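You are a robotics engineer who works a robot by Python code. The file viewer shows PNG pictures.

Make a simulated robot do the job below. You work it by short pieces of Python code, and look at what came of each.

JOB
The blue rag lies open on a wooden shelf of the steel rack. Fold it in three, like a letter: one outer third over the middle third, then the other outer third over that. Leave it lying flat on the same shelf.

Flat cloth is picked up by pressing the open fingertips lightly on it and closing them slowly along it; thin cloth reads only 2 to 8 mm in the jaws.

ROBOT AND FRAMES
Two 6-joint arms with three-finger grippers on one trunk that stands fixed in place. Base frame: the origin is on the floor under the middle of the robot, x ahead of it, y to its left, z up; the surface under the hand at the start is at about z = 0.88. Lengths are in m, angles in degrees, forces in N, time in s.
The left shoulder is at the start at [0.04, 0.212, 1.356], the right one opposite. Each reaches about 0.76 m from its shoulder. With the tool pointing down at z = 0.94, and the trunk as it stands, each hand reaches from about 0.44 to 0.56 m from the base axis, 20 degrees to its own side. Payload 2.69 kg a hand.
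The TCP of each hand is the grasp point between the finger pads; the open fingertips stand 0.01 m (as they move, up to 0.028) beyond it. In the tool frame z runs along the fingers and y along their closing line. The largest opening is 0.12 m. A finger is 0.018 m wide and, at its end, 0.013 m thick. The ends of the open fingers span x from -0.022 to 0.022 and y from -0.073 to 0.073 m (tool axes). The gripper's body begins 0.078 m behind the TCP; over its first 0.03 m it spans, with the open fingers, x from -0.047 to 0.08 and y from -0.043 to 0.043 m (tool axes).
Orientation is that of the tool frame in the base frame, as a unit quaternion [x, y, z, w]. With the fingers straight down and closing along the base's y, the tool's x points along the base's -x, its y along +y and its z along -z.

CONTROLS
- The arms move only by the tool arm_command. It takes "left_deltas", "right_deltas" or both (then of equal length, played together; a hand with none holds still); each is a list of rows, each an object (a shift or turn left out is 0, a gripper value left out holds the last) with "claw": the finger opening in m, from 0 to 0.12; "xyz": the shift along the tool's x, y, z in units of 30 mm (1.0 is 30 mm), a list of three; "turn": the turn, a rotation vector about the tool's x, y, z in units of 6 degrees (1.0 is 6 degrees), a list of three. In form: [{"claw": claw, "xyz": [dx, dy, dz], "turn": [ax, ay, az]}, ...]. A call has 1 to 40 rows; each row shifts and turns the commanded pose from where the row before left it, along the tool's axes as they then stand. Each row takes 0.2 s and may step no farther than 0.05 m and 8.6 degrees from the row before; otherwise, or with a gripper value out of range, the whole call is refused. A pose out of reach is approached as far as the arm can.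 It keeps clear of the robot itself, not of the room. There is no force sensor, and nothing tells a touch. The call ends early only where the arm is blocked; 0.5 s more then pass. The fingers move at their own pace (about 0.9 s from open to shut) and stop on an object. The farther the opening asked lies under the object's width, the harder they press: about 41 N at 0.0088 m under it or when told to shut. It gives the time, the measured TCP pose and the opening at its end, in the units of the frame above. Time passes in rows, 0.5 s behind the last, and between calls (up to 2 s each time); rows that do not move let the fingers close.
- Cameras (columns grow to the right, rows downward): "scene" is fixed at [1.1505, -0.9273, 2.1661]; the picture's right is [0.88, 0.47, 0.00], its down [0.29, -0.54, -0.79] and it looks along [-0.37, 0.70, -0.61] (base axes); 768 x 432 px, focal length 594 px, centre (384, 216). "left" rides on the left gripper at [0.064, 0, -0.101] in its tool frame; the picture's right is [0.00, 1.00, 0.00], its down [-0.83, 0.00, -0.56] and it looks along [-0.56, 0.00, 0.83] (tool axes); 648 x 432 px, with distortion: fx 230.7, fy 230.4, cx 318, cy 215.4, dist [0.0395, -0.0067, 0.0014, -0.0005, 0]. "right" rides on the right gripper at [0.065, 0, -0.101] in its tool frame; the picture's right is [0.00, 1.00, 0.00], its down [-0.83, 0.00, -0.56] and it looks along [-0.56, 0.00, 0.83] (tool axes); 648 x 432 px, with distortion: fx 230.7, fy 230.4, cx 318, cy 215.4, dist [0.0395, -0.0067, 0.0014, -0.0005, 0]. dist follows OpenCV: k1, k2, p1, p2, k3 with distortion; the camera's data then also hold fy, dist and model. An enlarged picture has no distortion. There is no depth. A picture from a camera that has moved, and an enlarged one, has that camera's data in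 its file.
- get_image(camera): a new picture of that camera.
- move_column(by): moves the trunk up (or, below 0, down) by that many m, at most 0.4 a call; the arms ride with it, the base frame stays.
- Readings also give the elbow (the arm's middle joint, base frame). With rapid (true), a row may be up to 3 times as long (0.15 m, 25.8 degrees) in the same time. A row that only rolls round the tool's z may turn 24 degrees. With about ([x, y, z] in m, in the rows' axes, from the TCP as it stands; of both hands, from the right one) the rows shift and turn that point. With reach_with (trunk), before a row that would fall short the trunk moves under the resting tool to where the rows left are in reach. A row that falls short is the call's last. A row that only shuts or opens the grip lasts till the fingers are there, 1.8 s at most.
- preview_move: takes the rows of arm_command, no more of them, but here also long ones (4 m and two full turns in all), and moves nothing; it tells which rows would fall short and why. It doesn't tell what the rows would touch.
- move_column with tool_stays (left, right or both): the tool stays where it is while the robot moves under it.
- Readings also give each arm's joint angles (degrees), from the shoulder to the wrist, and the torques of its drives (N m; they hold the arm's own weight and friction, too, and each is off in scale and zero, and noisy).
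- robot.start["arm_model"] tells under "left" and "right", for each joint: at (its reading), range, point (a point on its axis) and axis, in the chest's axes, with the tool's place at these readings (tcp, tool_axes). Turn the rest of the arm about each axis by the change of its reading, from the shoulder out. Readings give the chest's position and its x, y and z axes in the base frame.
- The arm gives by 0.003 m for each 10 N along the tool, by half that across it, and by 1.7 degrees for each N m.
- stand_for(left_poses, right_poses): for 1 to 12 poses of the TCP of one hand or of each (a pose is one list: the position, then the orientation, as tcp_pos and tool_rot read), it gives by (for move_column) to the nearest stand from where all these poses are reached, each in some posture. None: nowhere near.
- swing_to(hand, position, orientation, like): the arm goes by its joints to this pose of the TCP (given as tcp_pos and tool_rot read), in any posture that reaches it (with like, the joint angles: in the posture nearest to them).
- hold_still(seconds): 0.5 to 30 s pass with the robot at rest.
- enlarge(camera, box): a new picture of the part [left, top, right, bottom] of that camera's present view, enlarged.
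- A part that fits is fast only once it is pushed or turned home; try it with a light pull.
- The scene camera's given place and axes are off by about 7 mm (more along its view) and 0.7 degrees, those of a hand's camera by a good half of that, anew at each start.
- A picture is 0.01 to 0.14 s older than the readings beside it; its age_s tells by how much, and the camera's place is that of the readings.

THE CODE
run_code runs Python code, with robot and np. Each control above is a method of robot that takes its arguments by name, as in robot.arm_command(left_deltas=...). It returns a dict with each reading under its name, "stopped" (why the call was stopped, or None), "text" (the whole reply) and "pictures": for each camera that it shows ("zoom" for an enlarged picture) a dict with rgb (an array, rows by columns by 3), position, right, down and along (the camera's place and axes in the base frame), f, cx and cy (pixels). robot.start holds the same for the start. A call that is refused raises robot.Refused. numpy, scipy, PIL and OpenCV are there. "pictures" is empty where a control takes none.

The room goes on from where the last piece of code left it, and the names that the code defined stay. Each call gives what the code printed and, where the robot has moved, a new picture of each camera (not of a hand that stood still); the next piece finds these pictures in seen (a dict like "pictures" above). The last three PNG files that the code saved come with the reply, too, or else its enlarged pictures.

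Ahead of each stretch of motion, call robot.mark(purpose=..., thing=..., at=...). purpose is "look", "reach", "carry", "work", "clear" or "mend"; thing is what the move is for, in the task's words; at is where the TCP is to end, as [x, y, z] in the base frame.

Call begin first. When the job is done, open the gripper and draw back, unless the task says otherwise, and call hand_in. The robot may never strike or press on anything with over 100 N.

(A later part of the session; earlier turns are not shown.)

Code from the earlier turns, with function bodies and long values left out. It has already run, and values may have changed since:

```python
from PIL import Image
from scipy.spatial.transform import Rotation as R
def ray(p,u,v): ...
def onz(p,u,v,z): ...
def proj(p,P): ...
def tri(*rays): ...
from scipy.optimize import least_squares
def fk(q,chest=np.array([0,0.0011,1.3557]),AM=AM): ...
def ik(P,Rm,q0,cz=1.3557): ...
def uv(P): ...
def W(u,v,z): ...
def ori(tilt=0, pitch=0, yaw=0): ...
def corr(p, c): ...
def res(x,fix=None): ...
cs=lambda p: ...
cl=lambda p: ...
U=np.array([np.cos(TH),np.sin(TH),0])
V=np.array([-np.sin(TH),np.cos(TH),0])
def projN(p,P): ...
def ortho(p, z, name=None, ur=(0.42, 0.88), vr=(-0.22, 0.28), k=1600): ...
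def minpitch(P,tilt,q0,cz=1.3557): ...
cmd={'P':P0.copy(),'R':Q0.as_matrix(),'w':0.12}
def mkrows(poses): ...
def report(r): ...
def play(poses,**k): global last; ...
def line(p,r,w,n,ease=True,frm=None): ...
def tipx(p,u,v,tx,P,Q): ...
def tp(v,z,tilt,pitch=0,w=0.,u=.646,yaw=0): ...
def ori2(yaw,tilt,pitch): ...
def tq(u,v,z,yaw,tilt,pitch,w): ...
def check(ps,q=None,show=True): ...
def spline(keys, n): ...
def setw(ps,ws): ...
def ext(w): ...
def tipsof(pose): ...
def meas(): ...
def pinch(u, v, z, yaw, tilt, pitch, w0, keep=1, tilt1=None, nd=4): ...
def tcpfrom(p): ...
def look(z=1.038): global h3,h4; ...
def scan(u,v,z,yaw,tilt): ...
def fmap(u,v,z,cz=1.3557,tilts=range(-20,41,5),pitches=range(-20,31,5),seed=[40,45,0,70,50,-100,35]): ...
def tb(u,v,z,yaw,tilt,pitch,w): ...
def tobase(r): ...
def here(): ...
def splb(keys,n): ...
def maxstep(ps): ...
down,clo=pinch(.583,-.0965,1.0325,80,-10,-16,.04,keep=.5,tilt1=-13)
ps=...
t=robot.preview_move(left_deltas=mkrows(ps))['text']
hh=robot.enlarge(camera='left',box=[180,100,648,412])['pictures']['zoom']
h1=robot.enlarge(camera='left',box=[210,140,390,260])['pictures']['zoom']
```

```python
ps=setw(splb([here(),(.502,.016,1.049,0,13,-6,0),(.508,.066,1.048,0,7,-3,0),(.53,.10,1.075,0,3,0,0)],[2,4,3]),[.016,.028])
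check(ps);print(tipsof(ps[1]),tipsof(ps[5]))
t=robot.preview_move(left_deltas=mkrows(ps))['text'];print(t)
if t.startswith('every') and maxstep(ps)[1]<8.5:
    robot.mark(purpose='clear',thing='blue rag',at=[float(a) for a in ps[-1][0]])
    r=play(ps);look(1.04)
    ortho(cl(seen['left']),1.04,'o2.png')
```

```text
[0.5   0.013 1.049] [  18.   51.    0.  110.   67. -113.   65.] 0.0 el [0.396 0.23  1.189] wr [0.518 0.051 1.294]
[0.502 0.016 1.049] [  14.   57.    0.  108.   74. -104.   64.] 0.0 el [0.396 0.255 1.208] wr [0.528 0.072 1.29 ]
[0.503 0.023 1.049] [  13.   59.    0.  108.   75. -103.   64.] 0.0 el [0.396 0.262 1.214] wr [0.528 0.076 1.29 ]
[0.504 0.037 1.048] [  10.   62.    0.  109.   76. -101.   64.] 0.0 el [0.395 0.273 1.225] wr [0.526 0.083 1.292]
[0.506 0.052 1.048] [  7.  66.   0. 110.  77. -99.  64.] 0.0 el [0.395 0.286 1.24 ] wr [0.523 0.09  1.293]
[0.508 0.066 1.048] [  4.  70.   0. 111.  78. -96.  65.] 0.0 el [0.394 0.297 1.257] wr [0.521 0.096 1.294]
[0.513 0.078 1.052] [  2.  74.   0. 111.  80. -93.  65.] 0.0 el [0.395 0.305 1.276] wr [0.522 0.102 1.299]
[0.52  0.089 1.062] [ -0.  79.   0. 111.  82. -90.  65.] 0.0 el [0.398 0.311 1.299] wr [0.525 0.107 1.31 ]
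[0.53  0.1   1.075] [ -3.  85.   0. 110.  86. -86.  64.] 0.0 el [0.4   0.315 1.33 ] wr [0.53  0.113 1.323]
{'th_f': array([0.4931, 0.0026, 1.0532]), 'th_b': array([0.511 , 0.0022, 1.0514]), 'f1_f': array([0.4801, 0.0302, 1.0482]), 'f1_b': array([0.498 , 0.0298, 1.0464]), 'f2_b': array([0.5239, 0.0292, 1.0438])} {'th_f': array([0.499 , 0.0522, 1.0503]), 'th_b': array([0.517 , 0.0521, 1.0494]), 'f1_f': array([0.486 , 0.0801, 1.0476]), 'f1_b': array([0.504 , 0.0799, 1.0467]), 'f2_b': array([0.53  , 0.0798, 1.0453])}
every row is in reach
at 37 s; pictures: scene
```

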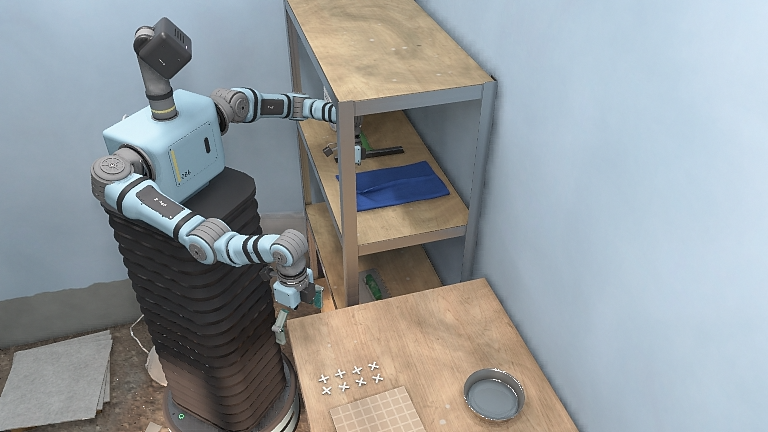

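```python
def tobase(r):
    z=uv(-r[:,2]) # wrist direction
    f=least_squares(lambda a:R.from_matrix(ori(a[1]-100,a[2]-100,a[0]-100).T@r).as_rotvec(),np.array([np.degrees(np.arctan2(-(r[:,1]@U),r[:,1]@V)),0,0])+100);return f.x-100
print(here())
sd_=[5,70,0,108,80,-95,60]
fmap(.497,.135,1.033,tilts=range(-15,16,5),pitches=range(-20,6,5),seed=sd_)
fmap(.497,.10,1.08,tilts=range(-15,16,5),pitches=range(-20,6,5),seed=sd_)
fmap(.5,.05,1.105,tilts=range(-5,26,5),pitches=range(-15,11,5),seed=sd_)
fmap(.505,-.02,1.055,tilts=range(0,31,5),pitches=range(-10,16,5),seed=sd_)
fmap(.505,-.07,1.055,tilts=range(5,36,5),pitches=range(-10,16,5),seed=sd_)
```

```text
(np.float64(0.499), np.float64(0.012000000000000016), np.float64(1.0500000000000003), np.float64(1.392152171320049e-09), np.float64(19.000000000360473), np.float64(-7.000000000528999), 0.0)
(0.497, 0.135, 1.033) 1.3557 rows pitch, cols tilt [-15, -10, -5, 0, 5, 10, 15]
 -20     .       .       .   -112/66 -101/72  -88/81     .   
 -15     .       .   -114/64 -101/73     .       .       .   
 -10     .       .   -105/71     .       .       .       .   
  -5     .   -113/65  -92/80     .       .       .       .   
   0     .   -106/70     .       .       .       .       .   
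   5     .    -98/76     .       .       .       .       .   
(0.497, 0.1, 1.08) 1.3557 rows pitch, cols tilt [-15, -10, -5, 0, 5, 10, 15]
 -20     .       .       .       .       .   -105/72  -89/84 
 -15     .       .       .       .   -106/72     .       .   
 -10     .       .       .   -111/69     .       .       .   
  -5     .       .       .   -100/77     .       .       .   
   0     .       .   -114/68     .       .       .       .   
   5     .       .   -107/72     .       .       .       .   
(0.5, 0.05, 1.105) 1.3557 rows pitch, cols tilt [-5, 0, 5, 10, 15, 20, 25]
 -15     .       .       .       .   -106/68  -90/79     .   
 -10     .       .       .   -110/65  -93/77     .       .   
  -5     .       .       .   -101/72     .       .       .   
   0     .       .   -113/64  -88/81     .       .       .   
   5     .       .   -108/67     .       .       .       .   
  10     .       .   -103/71     .       .       .       .   
(0.505, -0.02, 1.055) 1.3557 rows pitch, cols tilt [0, 5, 10, 15, 20, 25, 30]
 -10     .       .       .   -113/46 -104/51  -94/57  -83/62 
  -5     .       .       .   -110/48  -99/54  -87/61  -73/68 
   0     .       .       .   -107/49  -94/56  -80/65  -62/75 
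   5     .       .       .   -105/50  -91/58  -73/68  -45/87 
  10     .       .       .   -104/50  -88/59  -69/71     .   
  15     .       .       .   -104/48  -88/59  -68/71     .   
(0.505, -0.07, 1.055) 1.3557 rows pitch, cols tilt [5, 10, 15, 20, 25, 30, 35]
 -10     .       .       .   -113/38 -105/43  -96/47  -87/51 
  -5     .       .       .   -111/39 -102/44  -92/49  -81/54 
   0     .       .       .   -109/39  -99/45  -87/51  -75/56 
   5     .       .       .   -108/39  -97/45  -84/52  -71/58 
  10     .       .       .   -108/38  -96/44  -83/51  -69/58 
  15     .       .       .   -108/35  -96/42  -83/50  -69/57
at 37 s; pictures: none, as the robot has not moved
```

```python
ps=setw(splb([here(),(.502,.016,1.049,0,14,-7,0),(.508,.068,1.049,0,9,-10,0),(.503,.105,1.064,0,5,-15,0),(.498,.136,1.056,0,1,-17,0)],[2,4,3,3]),[.016]+[.028]*6+[.04])
check(ps);print(tipsof(ps[1]),tipsof(ps[5]),maxstep(ps))
t=robot.preview_move(left_deltas=mkrows(ps))['text'];print(t)
if t.startswith('every') and maxstep(ps)[1]<8.5:
    robot.mark(purpose='clear',thing='blue rag',at=[float(a) for a in ps[7][0]])
    r=play(ps[:8])
    robot.mark(purpose='reach',thing='blue rag',at=[float(a) for a in tb(.498,.136,1.033,0,0,-17,0)[0]])
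    r=play(ps[8:]);look(1.04)
    ortho(cl(seen['left']),1.036,'o2.png')
```

```text
[0.5   0.013 1.049] [ 11.  60.   0. 107.  79. -98.  62.] 0.0 el [0.395 0.268 1.219] wr [0.531 0.082 1.286]
[0.502 0.016 1.049] [  14.   58.    0.  107.   76. -103.   63.] 0.0 el [0.396 0.258 1.211] wr [0.532 0.076 1.288]
[0.504 0.024 1.049] [  14.   58.    0.  106.   76. -105.   62.] 0.0 el [0.397 0.258 1.212] wr [0.535 0.077 1.29 ]
[0.506 0.037 1.049] [  13.   61.    0.  105.   77. -104.   61.] 0.0 el [0.398 0.266 1.221] wr [0.54  0.085 1.29 ]
[0.507 0.053 1.049] [  11.   64.    0.  103.   80. -102.   59.] 0.0 el [0.398 0.277 1.234] wr [0.546 0.097 1.291]
[0.508 0.068 1.049] [   9.   67.    0.  102.   82. -101.   58.] 0.0 el [0.397 0.285 1.245] wr [0.551 0.106 1.291]
[0.507 0.081 1.053] [   8.   68.    0.  101.   84. -102.   57.] 0.0 el [0.398 0.289 1.253] wr [0.557 0.113 1.294]
[0.505 0.093 1.06 ] [   9.   70.    0.   99.   86. -104.   56.] 0.0 el [0.4   0.292 1.261] wr [0.563 0.12  1.3  ]
[0.503 0.105 1.064] [   8.   71.    0.   98.   88. -106.   55.] 0.0 el [0.4   0.295 1.268] wr [0.567 0.126 1.303]
[0.501 0.116 1.063] [   7.   73.    0.   97.   89. -105.   54.] 0.0 el [0.4   0.299 1.274] wr [0.569 0.131 1.302]
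[0.5   0.126 1.061] [   5.   74.    0.   96.   90. -105.   53.] 0.0 el [0.399 0.303 1.279] wr [0.571 0.136 1.299]
[0.498 0.136 1.056] [   2.   76.    0.   96.   90. -104.   52.] 0.0 el [0.397 0.307 1.285] wr [0.571 0.14  1.294]
{'th_f': array([0.4931, 0.0027, 1.0536]), 'th_b': array([0.511 , 0.0022, 1.0515]), 'f1_f': array([0.4802, 0.0303, 1.0484]), 'f1_b': array([0.498 , 0.0297, 1.0462]), 'f2_b': array([0.5239, 0.029 , 1.0432])} {'th_f': array([0.4992, 0.0544, 1.0529]), 'th_b': array([0.5169, 0.054 , 1.0498]), 'f1_f': array([0.4864, 0.0824, 1.0507]), 'f1_b': array([0.5041, 0.082 , 1.0476]), 'f2_b': array([0.5297, 0.0813, 1.0432])} (np.float64(0.015685166529269195), np.float64(2.796474358898763))
every row is in reach
stopped None t 39.4 tcp [0.5097 0.0979 1.0872] err [-1.8543  1.7199  0.0308] rot err [-0.07 -0.18 -0.12] w 0.0395
 q [6.9, 71.7, 0.0, 99.5, 87.8, -102.3, 55.7] tau [6.27, 10.39, 0.74, 2.17, 0.47, -0.22, 0.17] chest [0.0003, -0.0008, 1.3555]
stopped None t 40.8 tcp [0.5055 0.1393 1.0835] err [-0.6432  2.8675  0.7275] rot err [-0.02  0.16 -0.06] w 0.0395
 q [0.1, 77.8, 0.0, 96.3, 91.9, -101.4, 51.9] tau [4.74, 11.93, 1.38, 2.23, 0.58, -0.24, 0.06] chest [0.0002, -0.0007, 1.3555]
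at 41 s; pictures: scene, left, o1.png, b.png, o2.png
```

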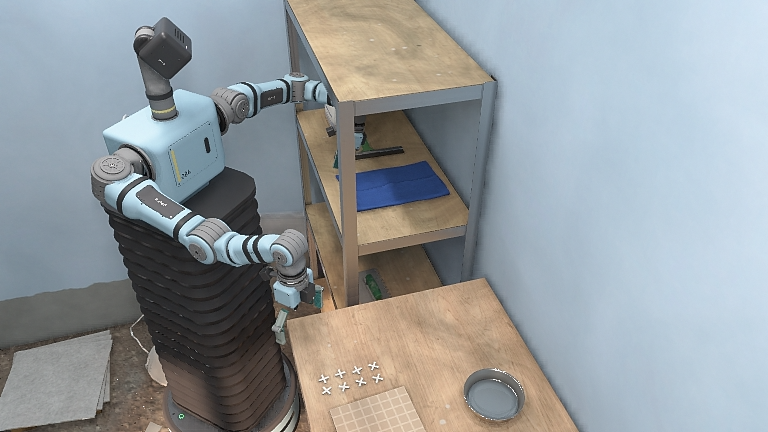

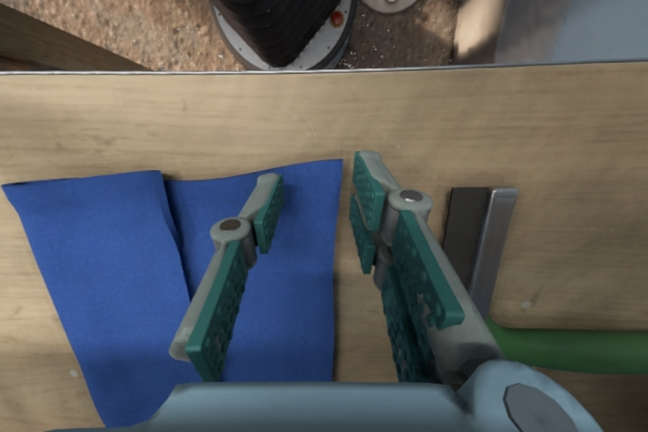

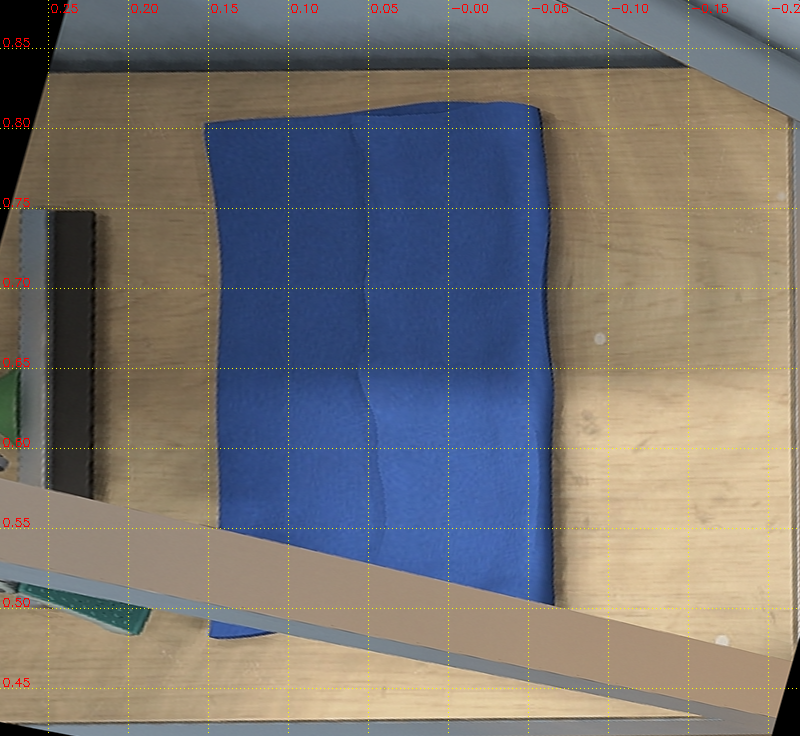

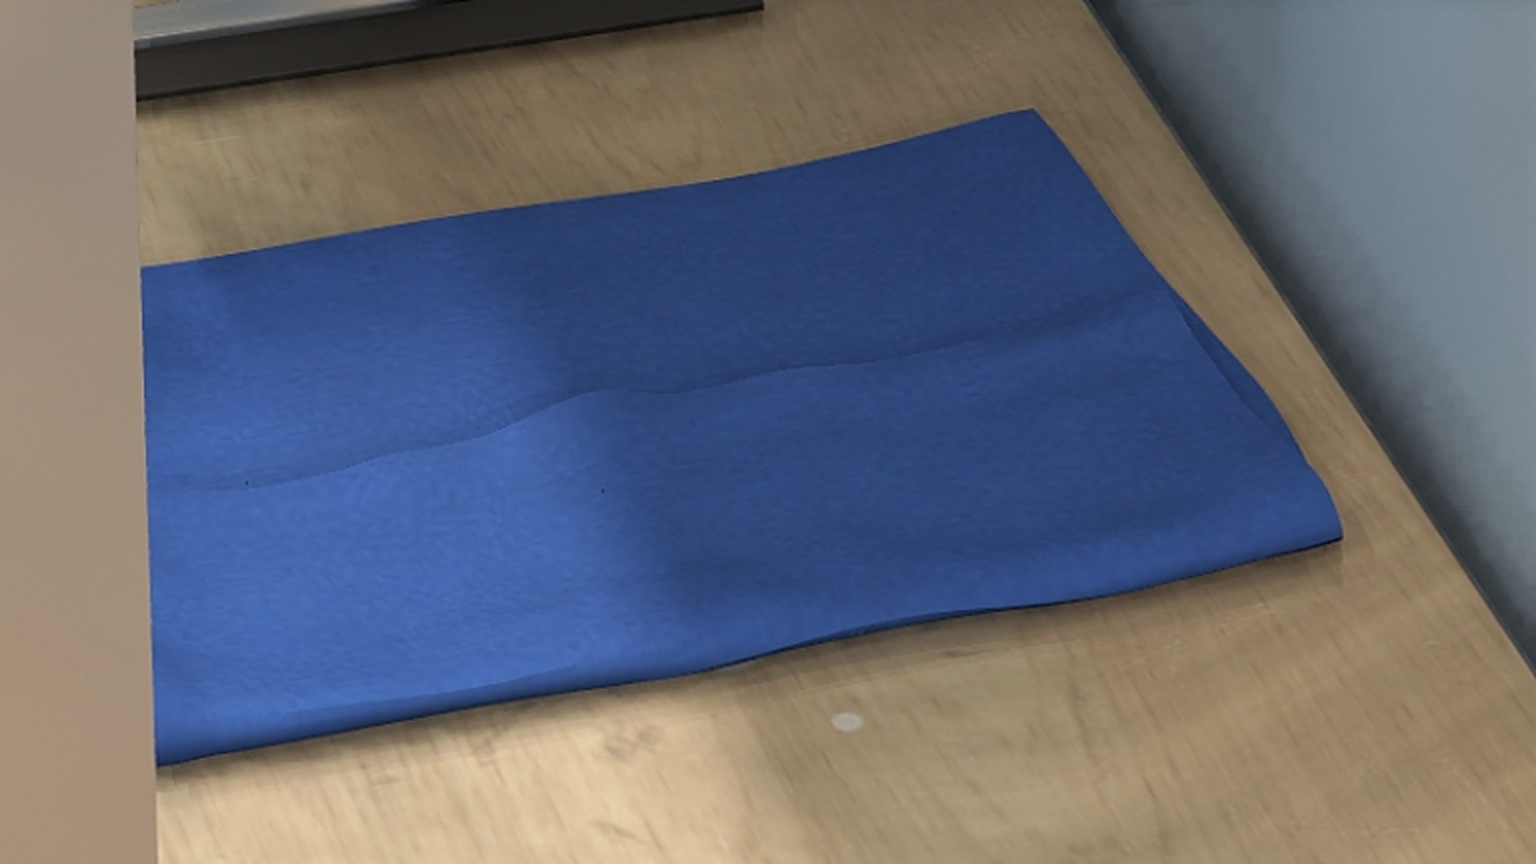

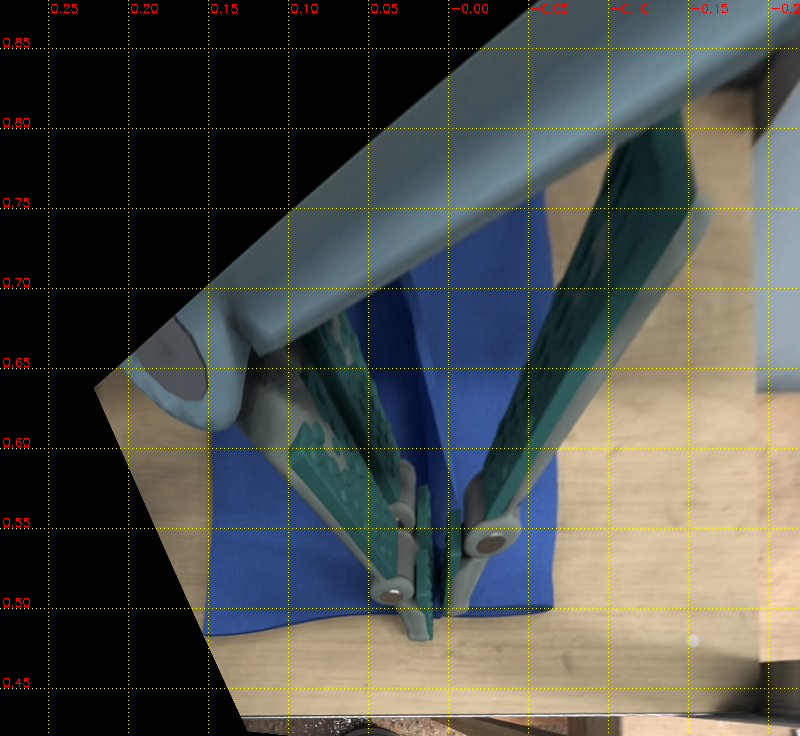

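```python
L2=seen['left'];ortho(cl(L2),1.036,'o2.png',ur=(.42,.7))
h1=robot.enlarge(camera='left',box=[200,100,440,260])['pictures']['zoom']
Image.fromarray(h1['rgb']).save('b.png')
for a in [(342,159),(338,220),(333,300),(290,166)]:print(uv(onz(cl(L2),*a,1.035)))
for a in [(160,171),(172,230),(188,295),(2,185)]:print('flap',uv(onz(cl(L2),*a,1.04)))
print(tipsof(meas()),uv(tcpfrom(h1)[0]),uv(cmd['P']))
print(tipsof(tb(.498,.135,1.034,0,0,-17,.04)))
```

```text
[0.4826 0.1534 1.035 ]
[0.525  0.1517 1.035 ]
[0.5915 0.1492 1.035 ]
[0.4872 0.1188 1.035 ]
flap [0.4903 0.0348 1.04  ]
flap [0.5312 0.035  1.04  ]
flap [0.5841 0.038  1.04  ]
flap [ 0.5    -0.0686  1.04  ]
{'th_f': array([0.4889, 0.1192, 1.0604]), 'th_b': array([0.5061, 0.1191, 1.0551]), 'f1_f': array([0.4765, 0.1587, 1.0636]), 'f1_b': array([0.4937, 0.1587, 1.0583]), 'f2_b': array([0.5185, 0.1585, 1.0506])} [0.5069 0.1382 1.0842] [0.5062 0.1365 1.0828]
{'th_f': array([0.4896, 0.115 , 1.0373]), 'th_b': array([0.5068, 0.115 , 1.0321]), 'f1_f': array([0.4772, 0.155 , 1.0411]), 'f1_b': array([0.4944, 0.155 , 1.0359]), 'f2_b': array([0.5193, 0.155 , 1.0283])}
at 41 s; pictures: o2.png, b.png
```

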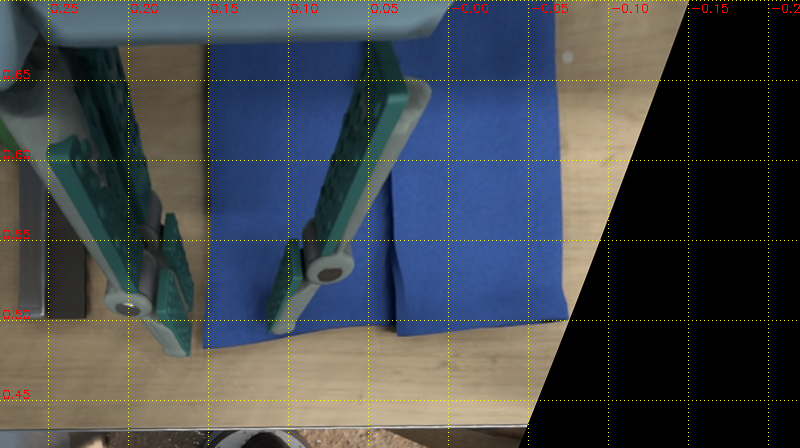

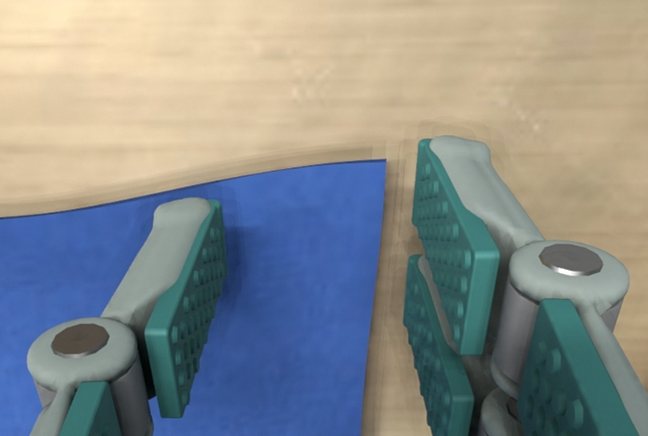

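```python
down,clo=pinch(.497,.134,1.0325,0,-2.5,-15,.04,keep=-.8,tilt1=0)
check(down+clo);print(tipsof(down[-1]),tipsof(clo[5]))
t=robot.preview_move(left_deltas=mkrows(down+clo))['text'];print(t)
if t.startswith('every'):
    r=play(down+clo)
    h1=robot.enlarge(camera='left',box=[200,100,440,260])['pictures']['zoom']
```

```text
[0.498 0.136 1.051] [   3.   74.    0.   97.   88. -105.   53.] 0.0 el [0.397 0.304 1.277] wr [0.569 0.137 1.289]
[0.497 0.135 1.044] [   4.   72.    0.   97.   85. -106.   54.] 0.0 el [0.396 0.301 1.267] wr [0.566 0.132 1.283]
[0.497 0.134 1.037] [   4.   70.    0.   98.   82. -108.   54.] 0.0 el [0.394 0.297 1.257] wr [0.563 0.127 1.277]
[0.497 0.134 1.032] [   5.   68.    0.   98.   80. -109.   55.] 0.0 el [0.394 0.294 1.251] wr [0.561 0.123 1.272]
[0.497 0.132 1.032] [   5.   68.    0.   98.   80. -108.   55.] 0.0 el [0.394 0.294 1.25 ] wr [0.561 0.123 1.272]
[0.497 0.13  1.032] [   5.   68.    0.   98.   80. -108.   55.] 0.0 el [0.394 0.293 1.249] wr [0.561 0.122 1.272]
[0.497 0.128 1.032] [   5.   68.    0.   98.   80. -108.   55.] 0.0 el [0.394 0.293 1.249] wr [0.561 0.122 1.272]
[0.497 0.126 1.032] [   5.   68.    0.   98.   80. -108.   55.] 0.0 el [0.394 0.292 1.248] wr [0.561 0.121 1.272]
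[0.497 0.124 1.032] [   6.   68.    0.   98.   80. -108.   55.] 0.0 el [0.394 0.292 1.247] wr [0.561 0.121 1.272]
[0.497 0.122 1.032] [   6.   67.    0.   98.   80. -108.   55.] 0.0 el [0.394 0.291 1.246] wr [0.561 0.12  1.272]
[0.497 0.121 1.032] [   5.   68.    0.   98.   81. -108.   55.] 0.0 el [0.394 0.292 1.247] wr [0.561 0.121 1.272]
[0.497 0.121 1.032] [   5.   68.    0.   98.   81. -108.   55.] 0.0 el [0.394 0.292 1.247] wr [0.561 0.121 1.272]
{'th_f': array([0.4885, 0.1139, 1.0347]), 'th_b': array([0.5059, 0.1141, 1.03  ]), 'f1_f': array([0.4759, 0.1537, 1.0398]), 'f1_b': array([0.4933, 0.1539, 1.0351]), 'f2_b': array([0.5184, 0.1542, 1.0284])} {'th_f': array([0.4883, 0.117 , 1.0349]), 'th_b': array([0.5057, 0.117 , 1.0302]), 'f1_f': array([0.4758, 0.127 , 1.0383]), 'f1_b': array([0.4932, 0.127 , 1.0337]), 'f2_b': array([0.5183, 0.127 , 1.0269])}
every row is in reach
stopped None t 43.7 tcp [0.5033 0.124  1.062 ] err [-0.991   2.7615  2.4541] rot err [ 0.14 -0.06 -0.12] w 0.0045
 q [4.2, 69.4, 0.0, 98.1, 82.3, -105.9, 54.4] tau [4.52, 9.11, 1.43, 2.29, 0.3, -0.05, 0.03] chest [-0.0014, 0.0002, 1.3561]
at 44 s; pictures: scene, left, 111_zoom.png
```

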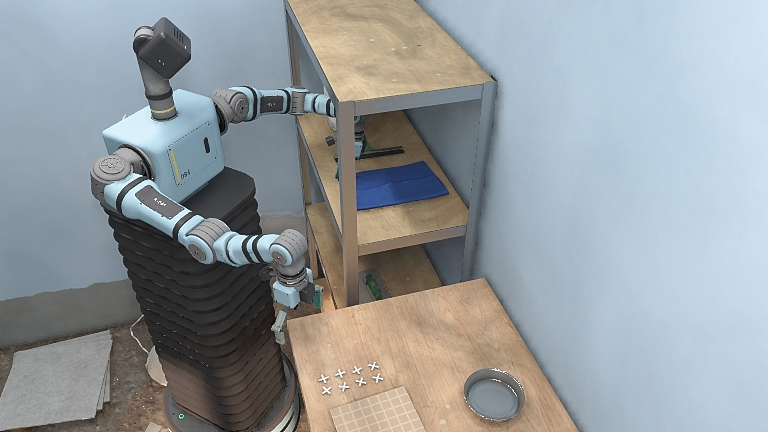

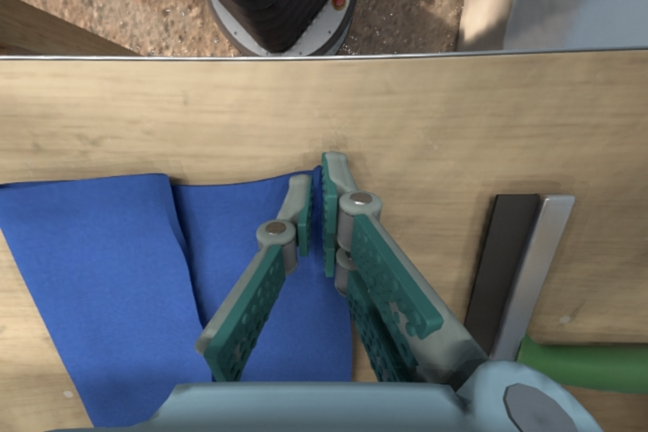

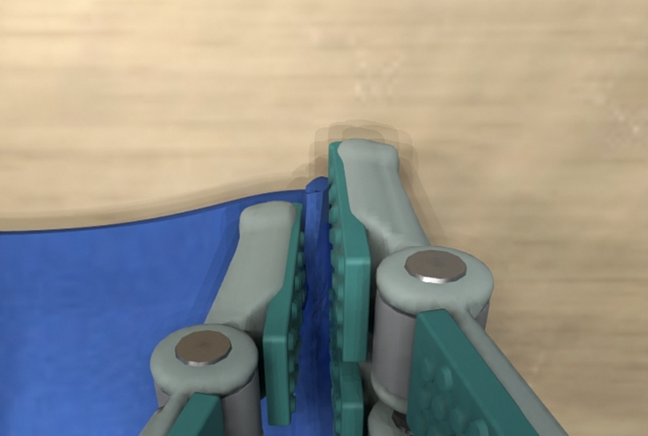

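```python
ps=setw(splb([here(),(.499,.108,1.066,0,6,-15,0),(.502,.05,1.098,0,14,-12,0),(.503,-.006,1.082,0,17,-5,0),(.503,-.023,1.057,0,17,-2,0)],[3,4,4,3]),[0.])
check(ps);print(maxstep(ps))
t=robot.preview_move(left_deltas=mkrows(ps))['text'];print(t)
def hand_ortho(z=1.042,ur=(.42,.88)):
    global HH
    HH=robot.get_image(camera='left')['pictures']['left'];ortho(cl(HH),z,'o2.png',ur=ur)
if t.startswith('every') and maxstep(ps)[1]<8.5:
    robot.mark(purpose='work',thing='blue rag',at=[float(a) for a in ps[-1][0]])
    r=play(ps);look(1.04);hand_ortho()
```

```text
[0.498 0.119 1.045] [   4.   72.    0.   99.   86. -104.   55.] 0.0 el [0.396 0.3   1.266] wr [0.562 0.128 1.284]
[0.498 0.114 1.056] [   3.   75.    0.   99.   90. -101.   54.] 0.0 el [0.397 0.305 1.281] wr [0.563 0.131 1.295]
[0.499 0.108 1.066] [  3.  77.   0.  99.  93. -99.  54.] 0.0 el [0.399 0.308 1.292] wr [0.563 0.133 1.305]
[0.5   0.098 1.076] [  4.  78.   0. 100.  96. -98.  55.] 0.0 el [0.4   0.308 1.297] wr [0.563 0.132 1.314]
[0.501 0.083 1.087] [  7.  77.   0. 100.  96. -98.  56.] 0.0 el [0.402 0.304 1.292] wr [0.561 0.126 1.324]
[0.501 0.066 1.095] [  11.   74.    0.  102.   94. -100.   58.] 0.0 el [0.404 0.296 1.28 ] wr [0.558 0.118 1.331]
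[0.502 0.05  1.098] [  14.   70.    0.  103.   92. -102.   60.] 0.0 el [0.406 0.287 1.267] wr [0.554 0.109 1.334]
[0.502 0.035 1.097] [  16.   67.    0.  104.   89. -103.   62.] 0.0 el [0.408 0.277 1.254] wr [0.548 0.098 1.332]
[0.503 0.019 1.093] [  18.   64.    0.  106.   85. -104.   64.] 0.0 el [0.408 0.267 1.24 ] wr [0.54  0.087 1.329]
[0.503 0.005 1.088] [  18.   60.    0.  108.   81. -104.   66.] 0.0 el [0.407 0.257 1.227] wr [0.531 0.076 1.324]
[ 0.503 -0.006  1.082] [  19.   57.    0.  110.   78. -105.   67.] 0.0 el [0.405 0.247 1.215] wr [0.525 0.066 1.319]
[ 0.503 -0.013  1.075] [  19.   55.    0.  111.   74. -106.   67.] 0.0 el [0.402 0.239 1.205] wr [0.52  0.059 1.312]
[ 0.503 -0.019  1.067] [  18.   53.    0.  111.   71. -106.   67.] 0.0 el [0.399 0.233 1.196] wr [0.515 0.053 1.304]
[ 0.503 -0.023  1.057] [  17.   51.    0.  111.   68. -105.   67.] 0.0 el [0.395 0.231 1.188] wr [0.512 0.05  1.294]
(np.float64(0.0178906610131549), np.float64(2.3898515793322086))
every row is in reach
stopped None t 46.9 tcp [ 0.5042 -0.0143  1.0835] err [ 0.1899  0.5415 -0.2602] rot err [-0.35 -0.18 -0.03] w 0.0045
 q [17.5, 51.0, 0.0, 111.3, 68.1, -105.7, 66.8] tau [7.63, 8.55, 1.24, 3.52, 0.47, 0.32, -0.04] chest [0.0017, 0.0001, 1.3554]
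at 47 s; pictures: scene, left, o1.png, b.png, o2.png
```

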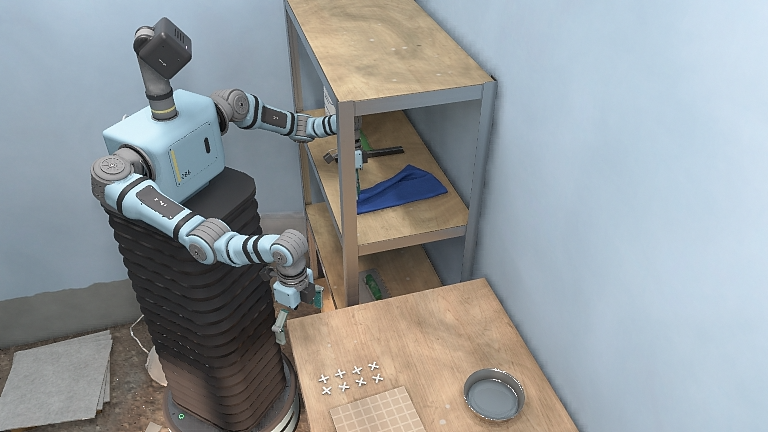

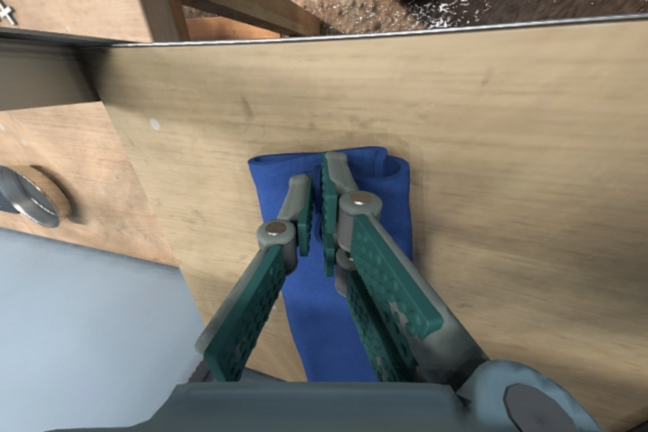

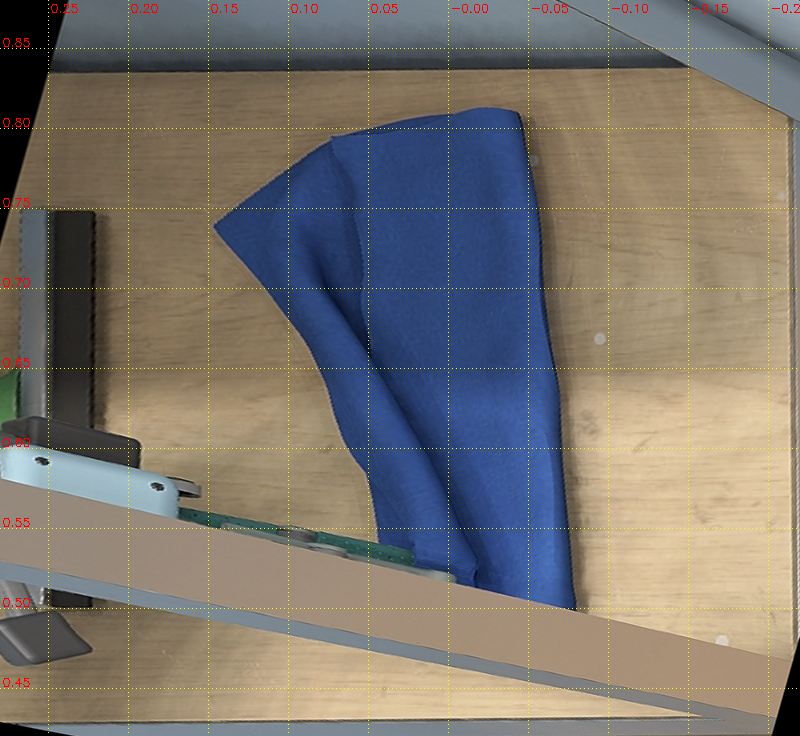

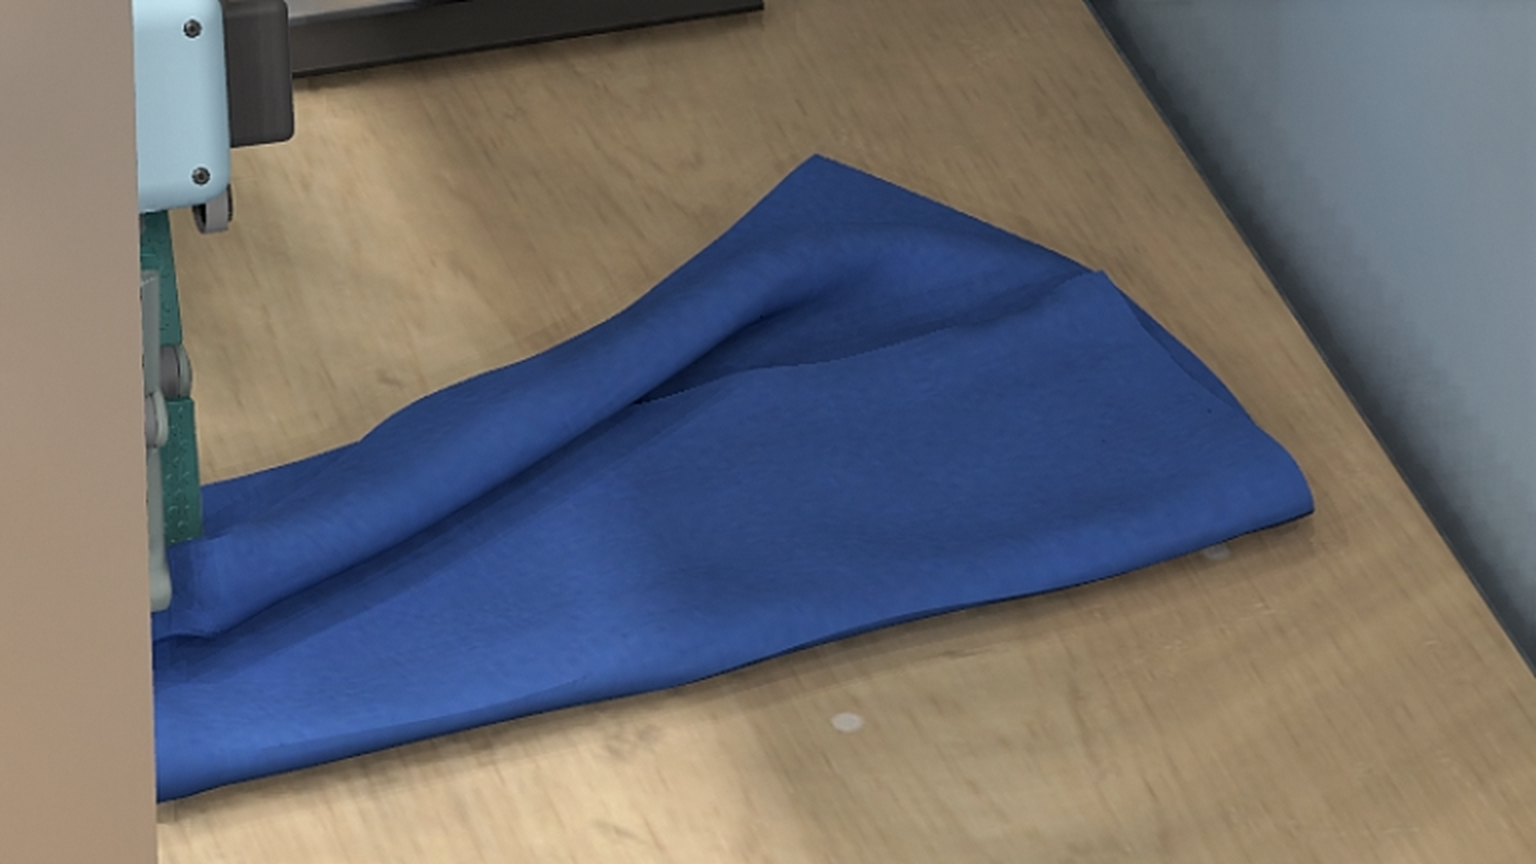

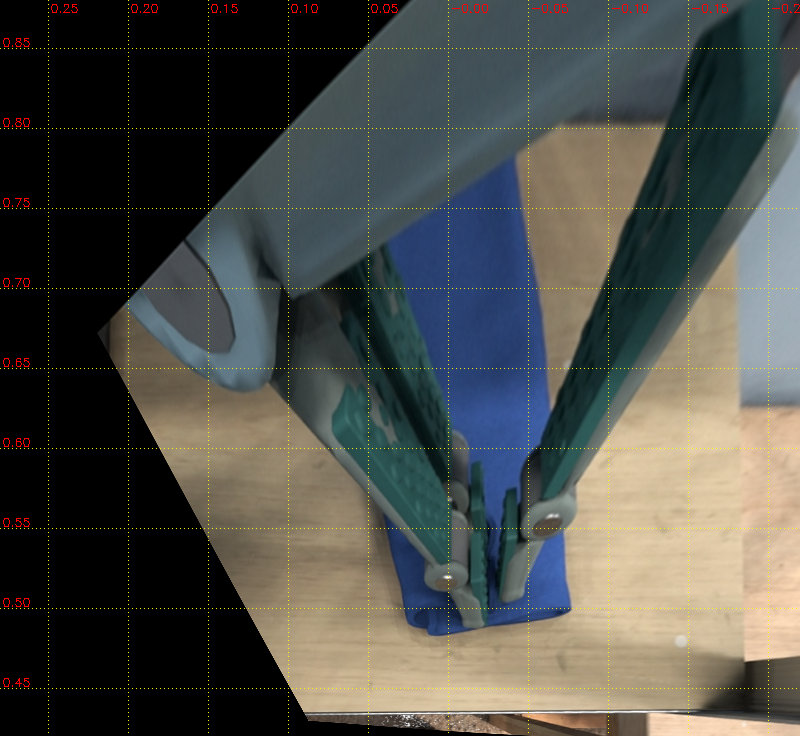

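```python
h1=robot.enlarge(camera='left',box=[235,125,425,252])['pictures']['zoom']
Image.fromarray(h1['rgb']).resize((1296,872),Image.LANCZOS).save('b.png')
for a,z_ in [((249,160),1.038),((387,148),1.039),((409,163),1.041),((412,230),1.041)]:print(uv(onz(cl(HH),*a,z_)))
```

```text
[ 0.4999 -0.0779  1.038 ]
[0.4844 0.013  1.039 ]
[0.4912 0.0258 1.041 ]
[0.5346 0.036  1.041 ]
at 47 s; pictures: b.png
```

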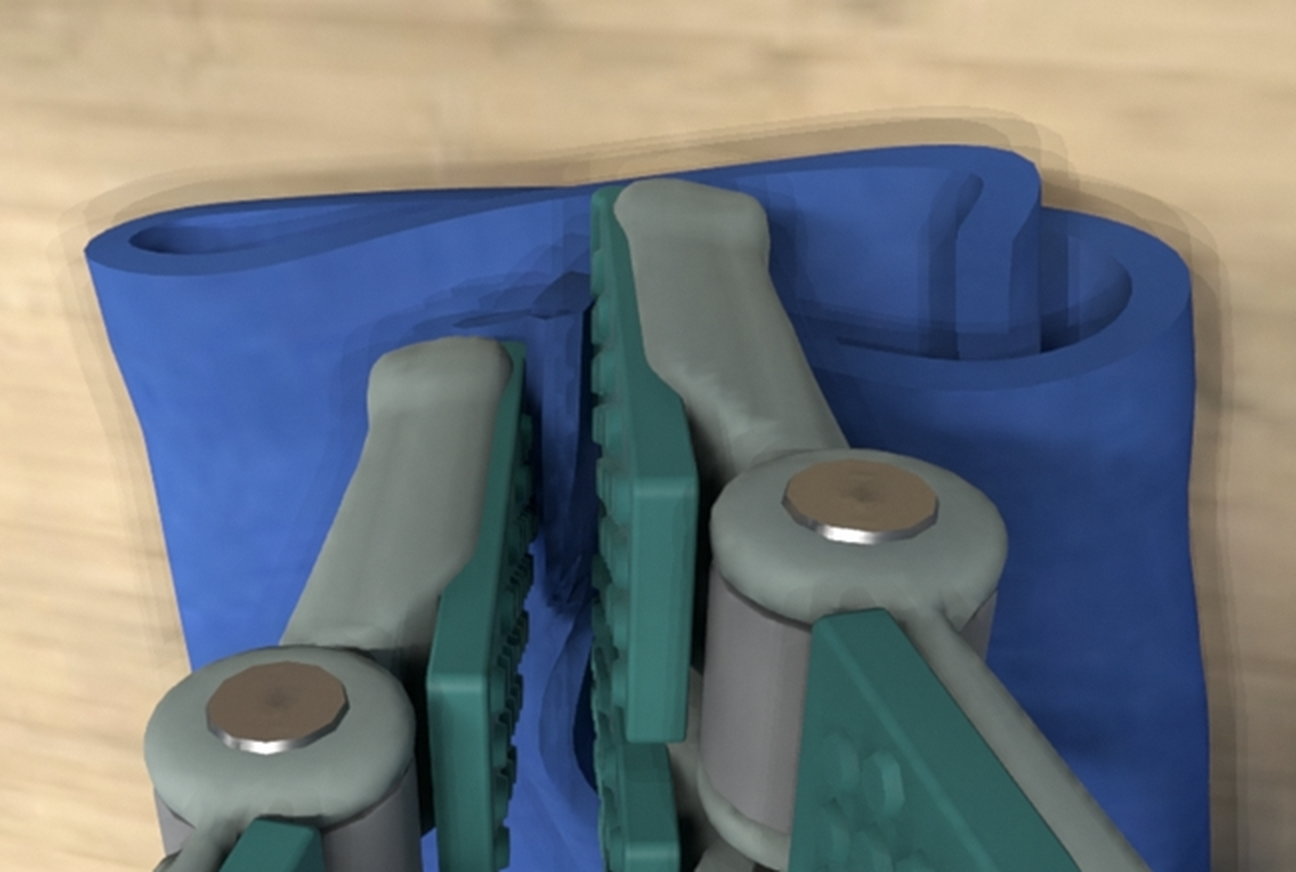

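```python
ps=setw(splb([here(),(.503,-.005,1.074,0,16,-5,0),(.502,.032,1.076,0,12,-8,0)],[2,3]),[0.])
check(ps);print(maxstep(ps))
t=robot.preview_move(left_deltas=mkrows(ps))['text'];print(t)
if t.startswith('every') and maxstep(ps)[1]<8.5:
    robot.mark(purpose='mend',thing='blue rag',at=[float(a) for a in ps[-1][0]])
    r=play(ps);look(1.04)
    h1=robot.enlarge(camera='left',box=[195,115,425,268])['pictures']['zoom']
    Image.fromarray(h1['rgb']).resize((1296,872),Image.LANCZOS).save('c.png')
```

```text
[ 0.503 -0.015  1.068] [  18.   54.    0.  110.   72. -106.   67.] 0.0 el [0.4   0.236 1.199] wr [0.519 0.056 1.306]
[ 0.503 -0.005  1.074] [  19.   56.    0.  109.   75. -106.   66.] 0.0 el [0.403 0.243 1.209] wr [0.525 0.063 1.312]
[0.503 0.006 1.075] [  18.   58.    0.  108.   78. -106.   66.] 0.0 el [0.404 0.251 1.216] wr [0.53  0.07  1.314]
[0.502 0.018 1.076] [  17.   60.    0.  107.   80. -106.   65.] 0.0 el [0.404 0.258 1.224] wr [0.534 0.077 1.315]
[0.502 0.032 1.076] [  16.   62.    0.  107.   81. -106.   64.] 0.0 el [0.404 0.265 1.232] wr [0.537 0.083 1.317]
(np.float64(0.01379532096700126), np.float64(1.8823059370648858))
every row is in reach
stopped None t 48.4 tcp [0.5056 0.0399 1.1031] err [-0.2704  2.1443 -0.0216] rot err [0.12 0.08 0.16] w 0.0045
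 q [14.9, 63.7, 0.0, 107.1, 82.2, -104.7, 64.0] tau [6.75, 9.59, 1.85, 1.81, 0.35, 0.14, -0.04] chest [0.0013, 0.0006, 1.3554]
at 48 s; pictures: scene, left, o1.png, b.png, c.png
```

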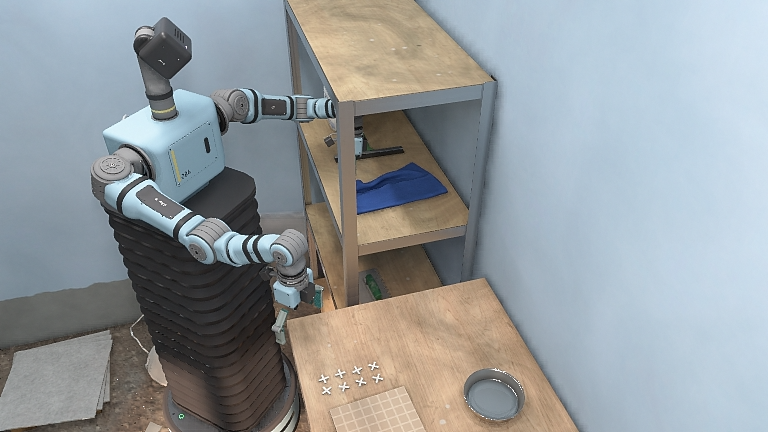

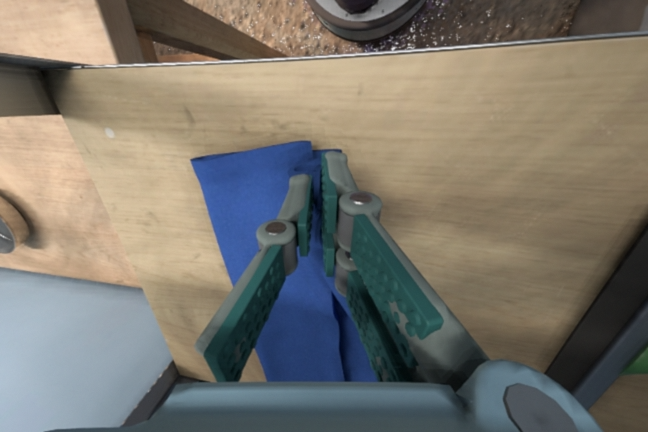

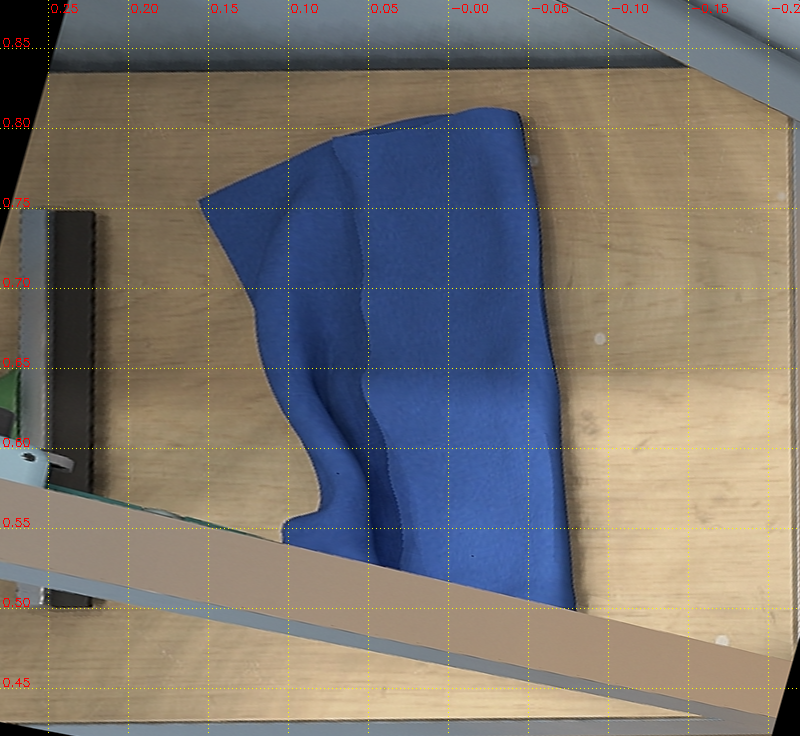

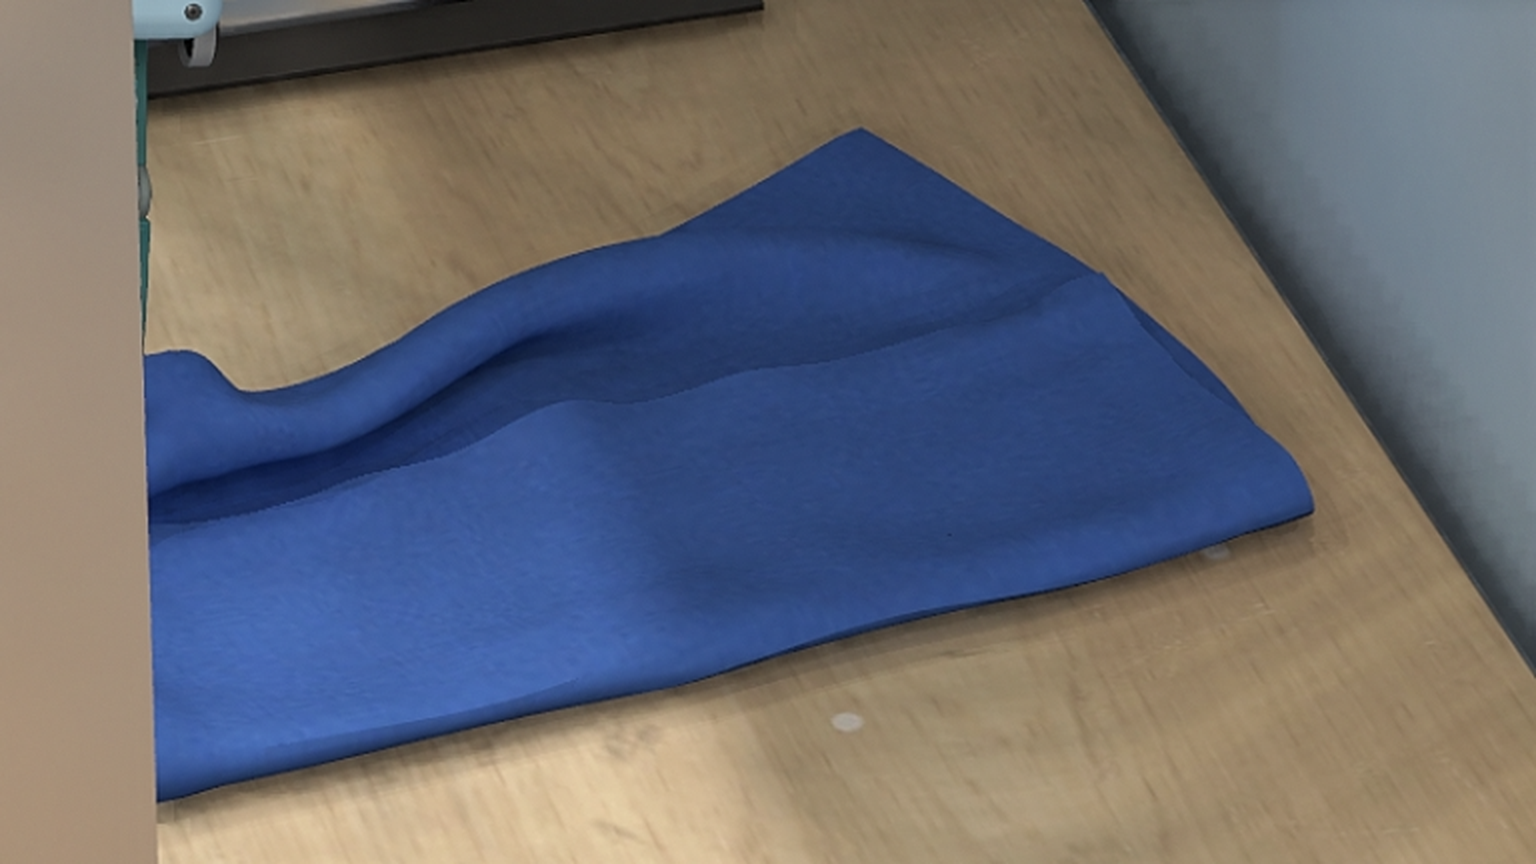

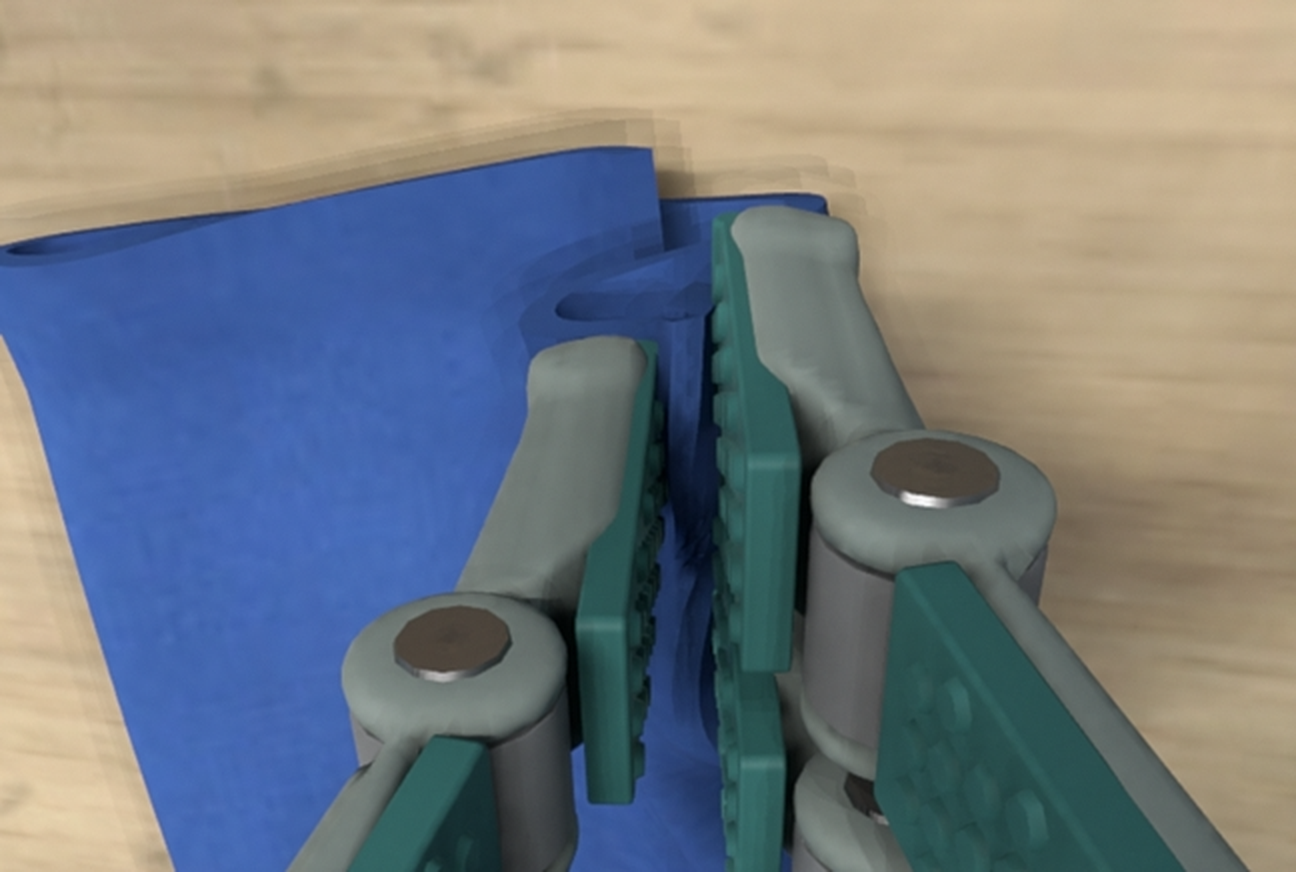

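```python
for a,z_ in [((652,149),1.04),((827,200),1.038),((3,250),1.038),((520,320),1.066)]:print(uv(onz(cl(h1),a[0]/2,a[1]/2,z_)))
print(tipsof(meas()))
```

```text
[0.4814 0.0223 1.04  ]
[0.4872 0.0439 1.038 ]
[ 0.4979 -0.0747  1.038 ]
[0.4964 0.0132 1.066 ]
{'th_f': array([0.4928, 0.0322, 1.078 ]), 'th_b': array([0.5106, 0.0317, 1.0755]), 'f1_f': array([0.48  , 0.037 , 1.0788]), 'f1_b': array([0.4978, 0.0365, 1.0763]), 'f2_b': array([0.5235, 0.0356, 1.0728])}
at 48 s; pictures: none, as the robot has not moved
```

```python
ps=setw(splb([here(),(.500,.008,1.067,0,13,-5,0),(.499,-.016,1.057,0,14,-1,0)],[2,3]),[0.])
check(ps);print(maxstep(ps))
t=robot.preview_move(left_deltas=mkrows(ps))['text'];print(t)
if t.startswith('every') and maxstep(ps)[1]<8.5:
    robot.mark(purpose='work',thing='blue rag',at=[float(a) for a in ps[-1][0]])
    r=play(ps);look(1.04)
    h1=robot.enlarge(camera='left',box=[215,115,445,268])['pictures']['zoom']
    Image.fromarray(h1['rgb']).resize((1296,872),Image.LANCZOS).save('c.png')
```

```text
[0.501 0.019 1.071] [  17.   59.    0.  109.   78. -107.   66.] 0.0 el [0.403 0.255 1.219] wr [0.529 0.073 1.312]
[0.5   0.008 1.067] [  17.   56.    0.  110.   74. -108.   67.] 0.0 el [0.401 0.246 1.208] wr [0.522 0.064 1.308]
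[ 0.5   -0.001  1.063] [  18.   54.    0.  111.   71. -109.   67.] 0.0 el [0.399 0.238 1.199] wr [0.515 0.056 1.304]
[ 0.499 -0.009  1.06 ] [  18.   51.    0.  112.   68. -109.   68.] 0.0 el [0.396 0.231 1.191] wr [0.509 0.049 1.301]
[ 0.499 -0.016  1.057] [  18.   50.    0.  114.   66. -109.   68.] 0.0 el [0.394 0.225 1.184] wr [0.503 0.044 1.298]
(np.float64(0.013684207891160075), np.float64(1.629516791146587))
every row is in reach
stopped None t 49.9 tcp [ 0.4986 -0.0082  1.0842] err [-0.8411  1.035   0.0359] rot err [-0.12 -0.07 -0.06] w 0.0045
 q [17.3, 50.6, 0.0, 113.9, 66.5, -108.6, 68.6] tau [6.88, 7.91, 1.65, 3.28, 0.37, 0.25, 0.09] chest [0.0015, 0.0002, 1.3554]
at 50 s; pictures: scene, left, o1.png, b.png, c.png
```

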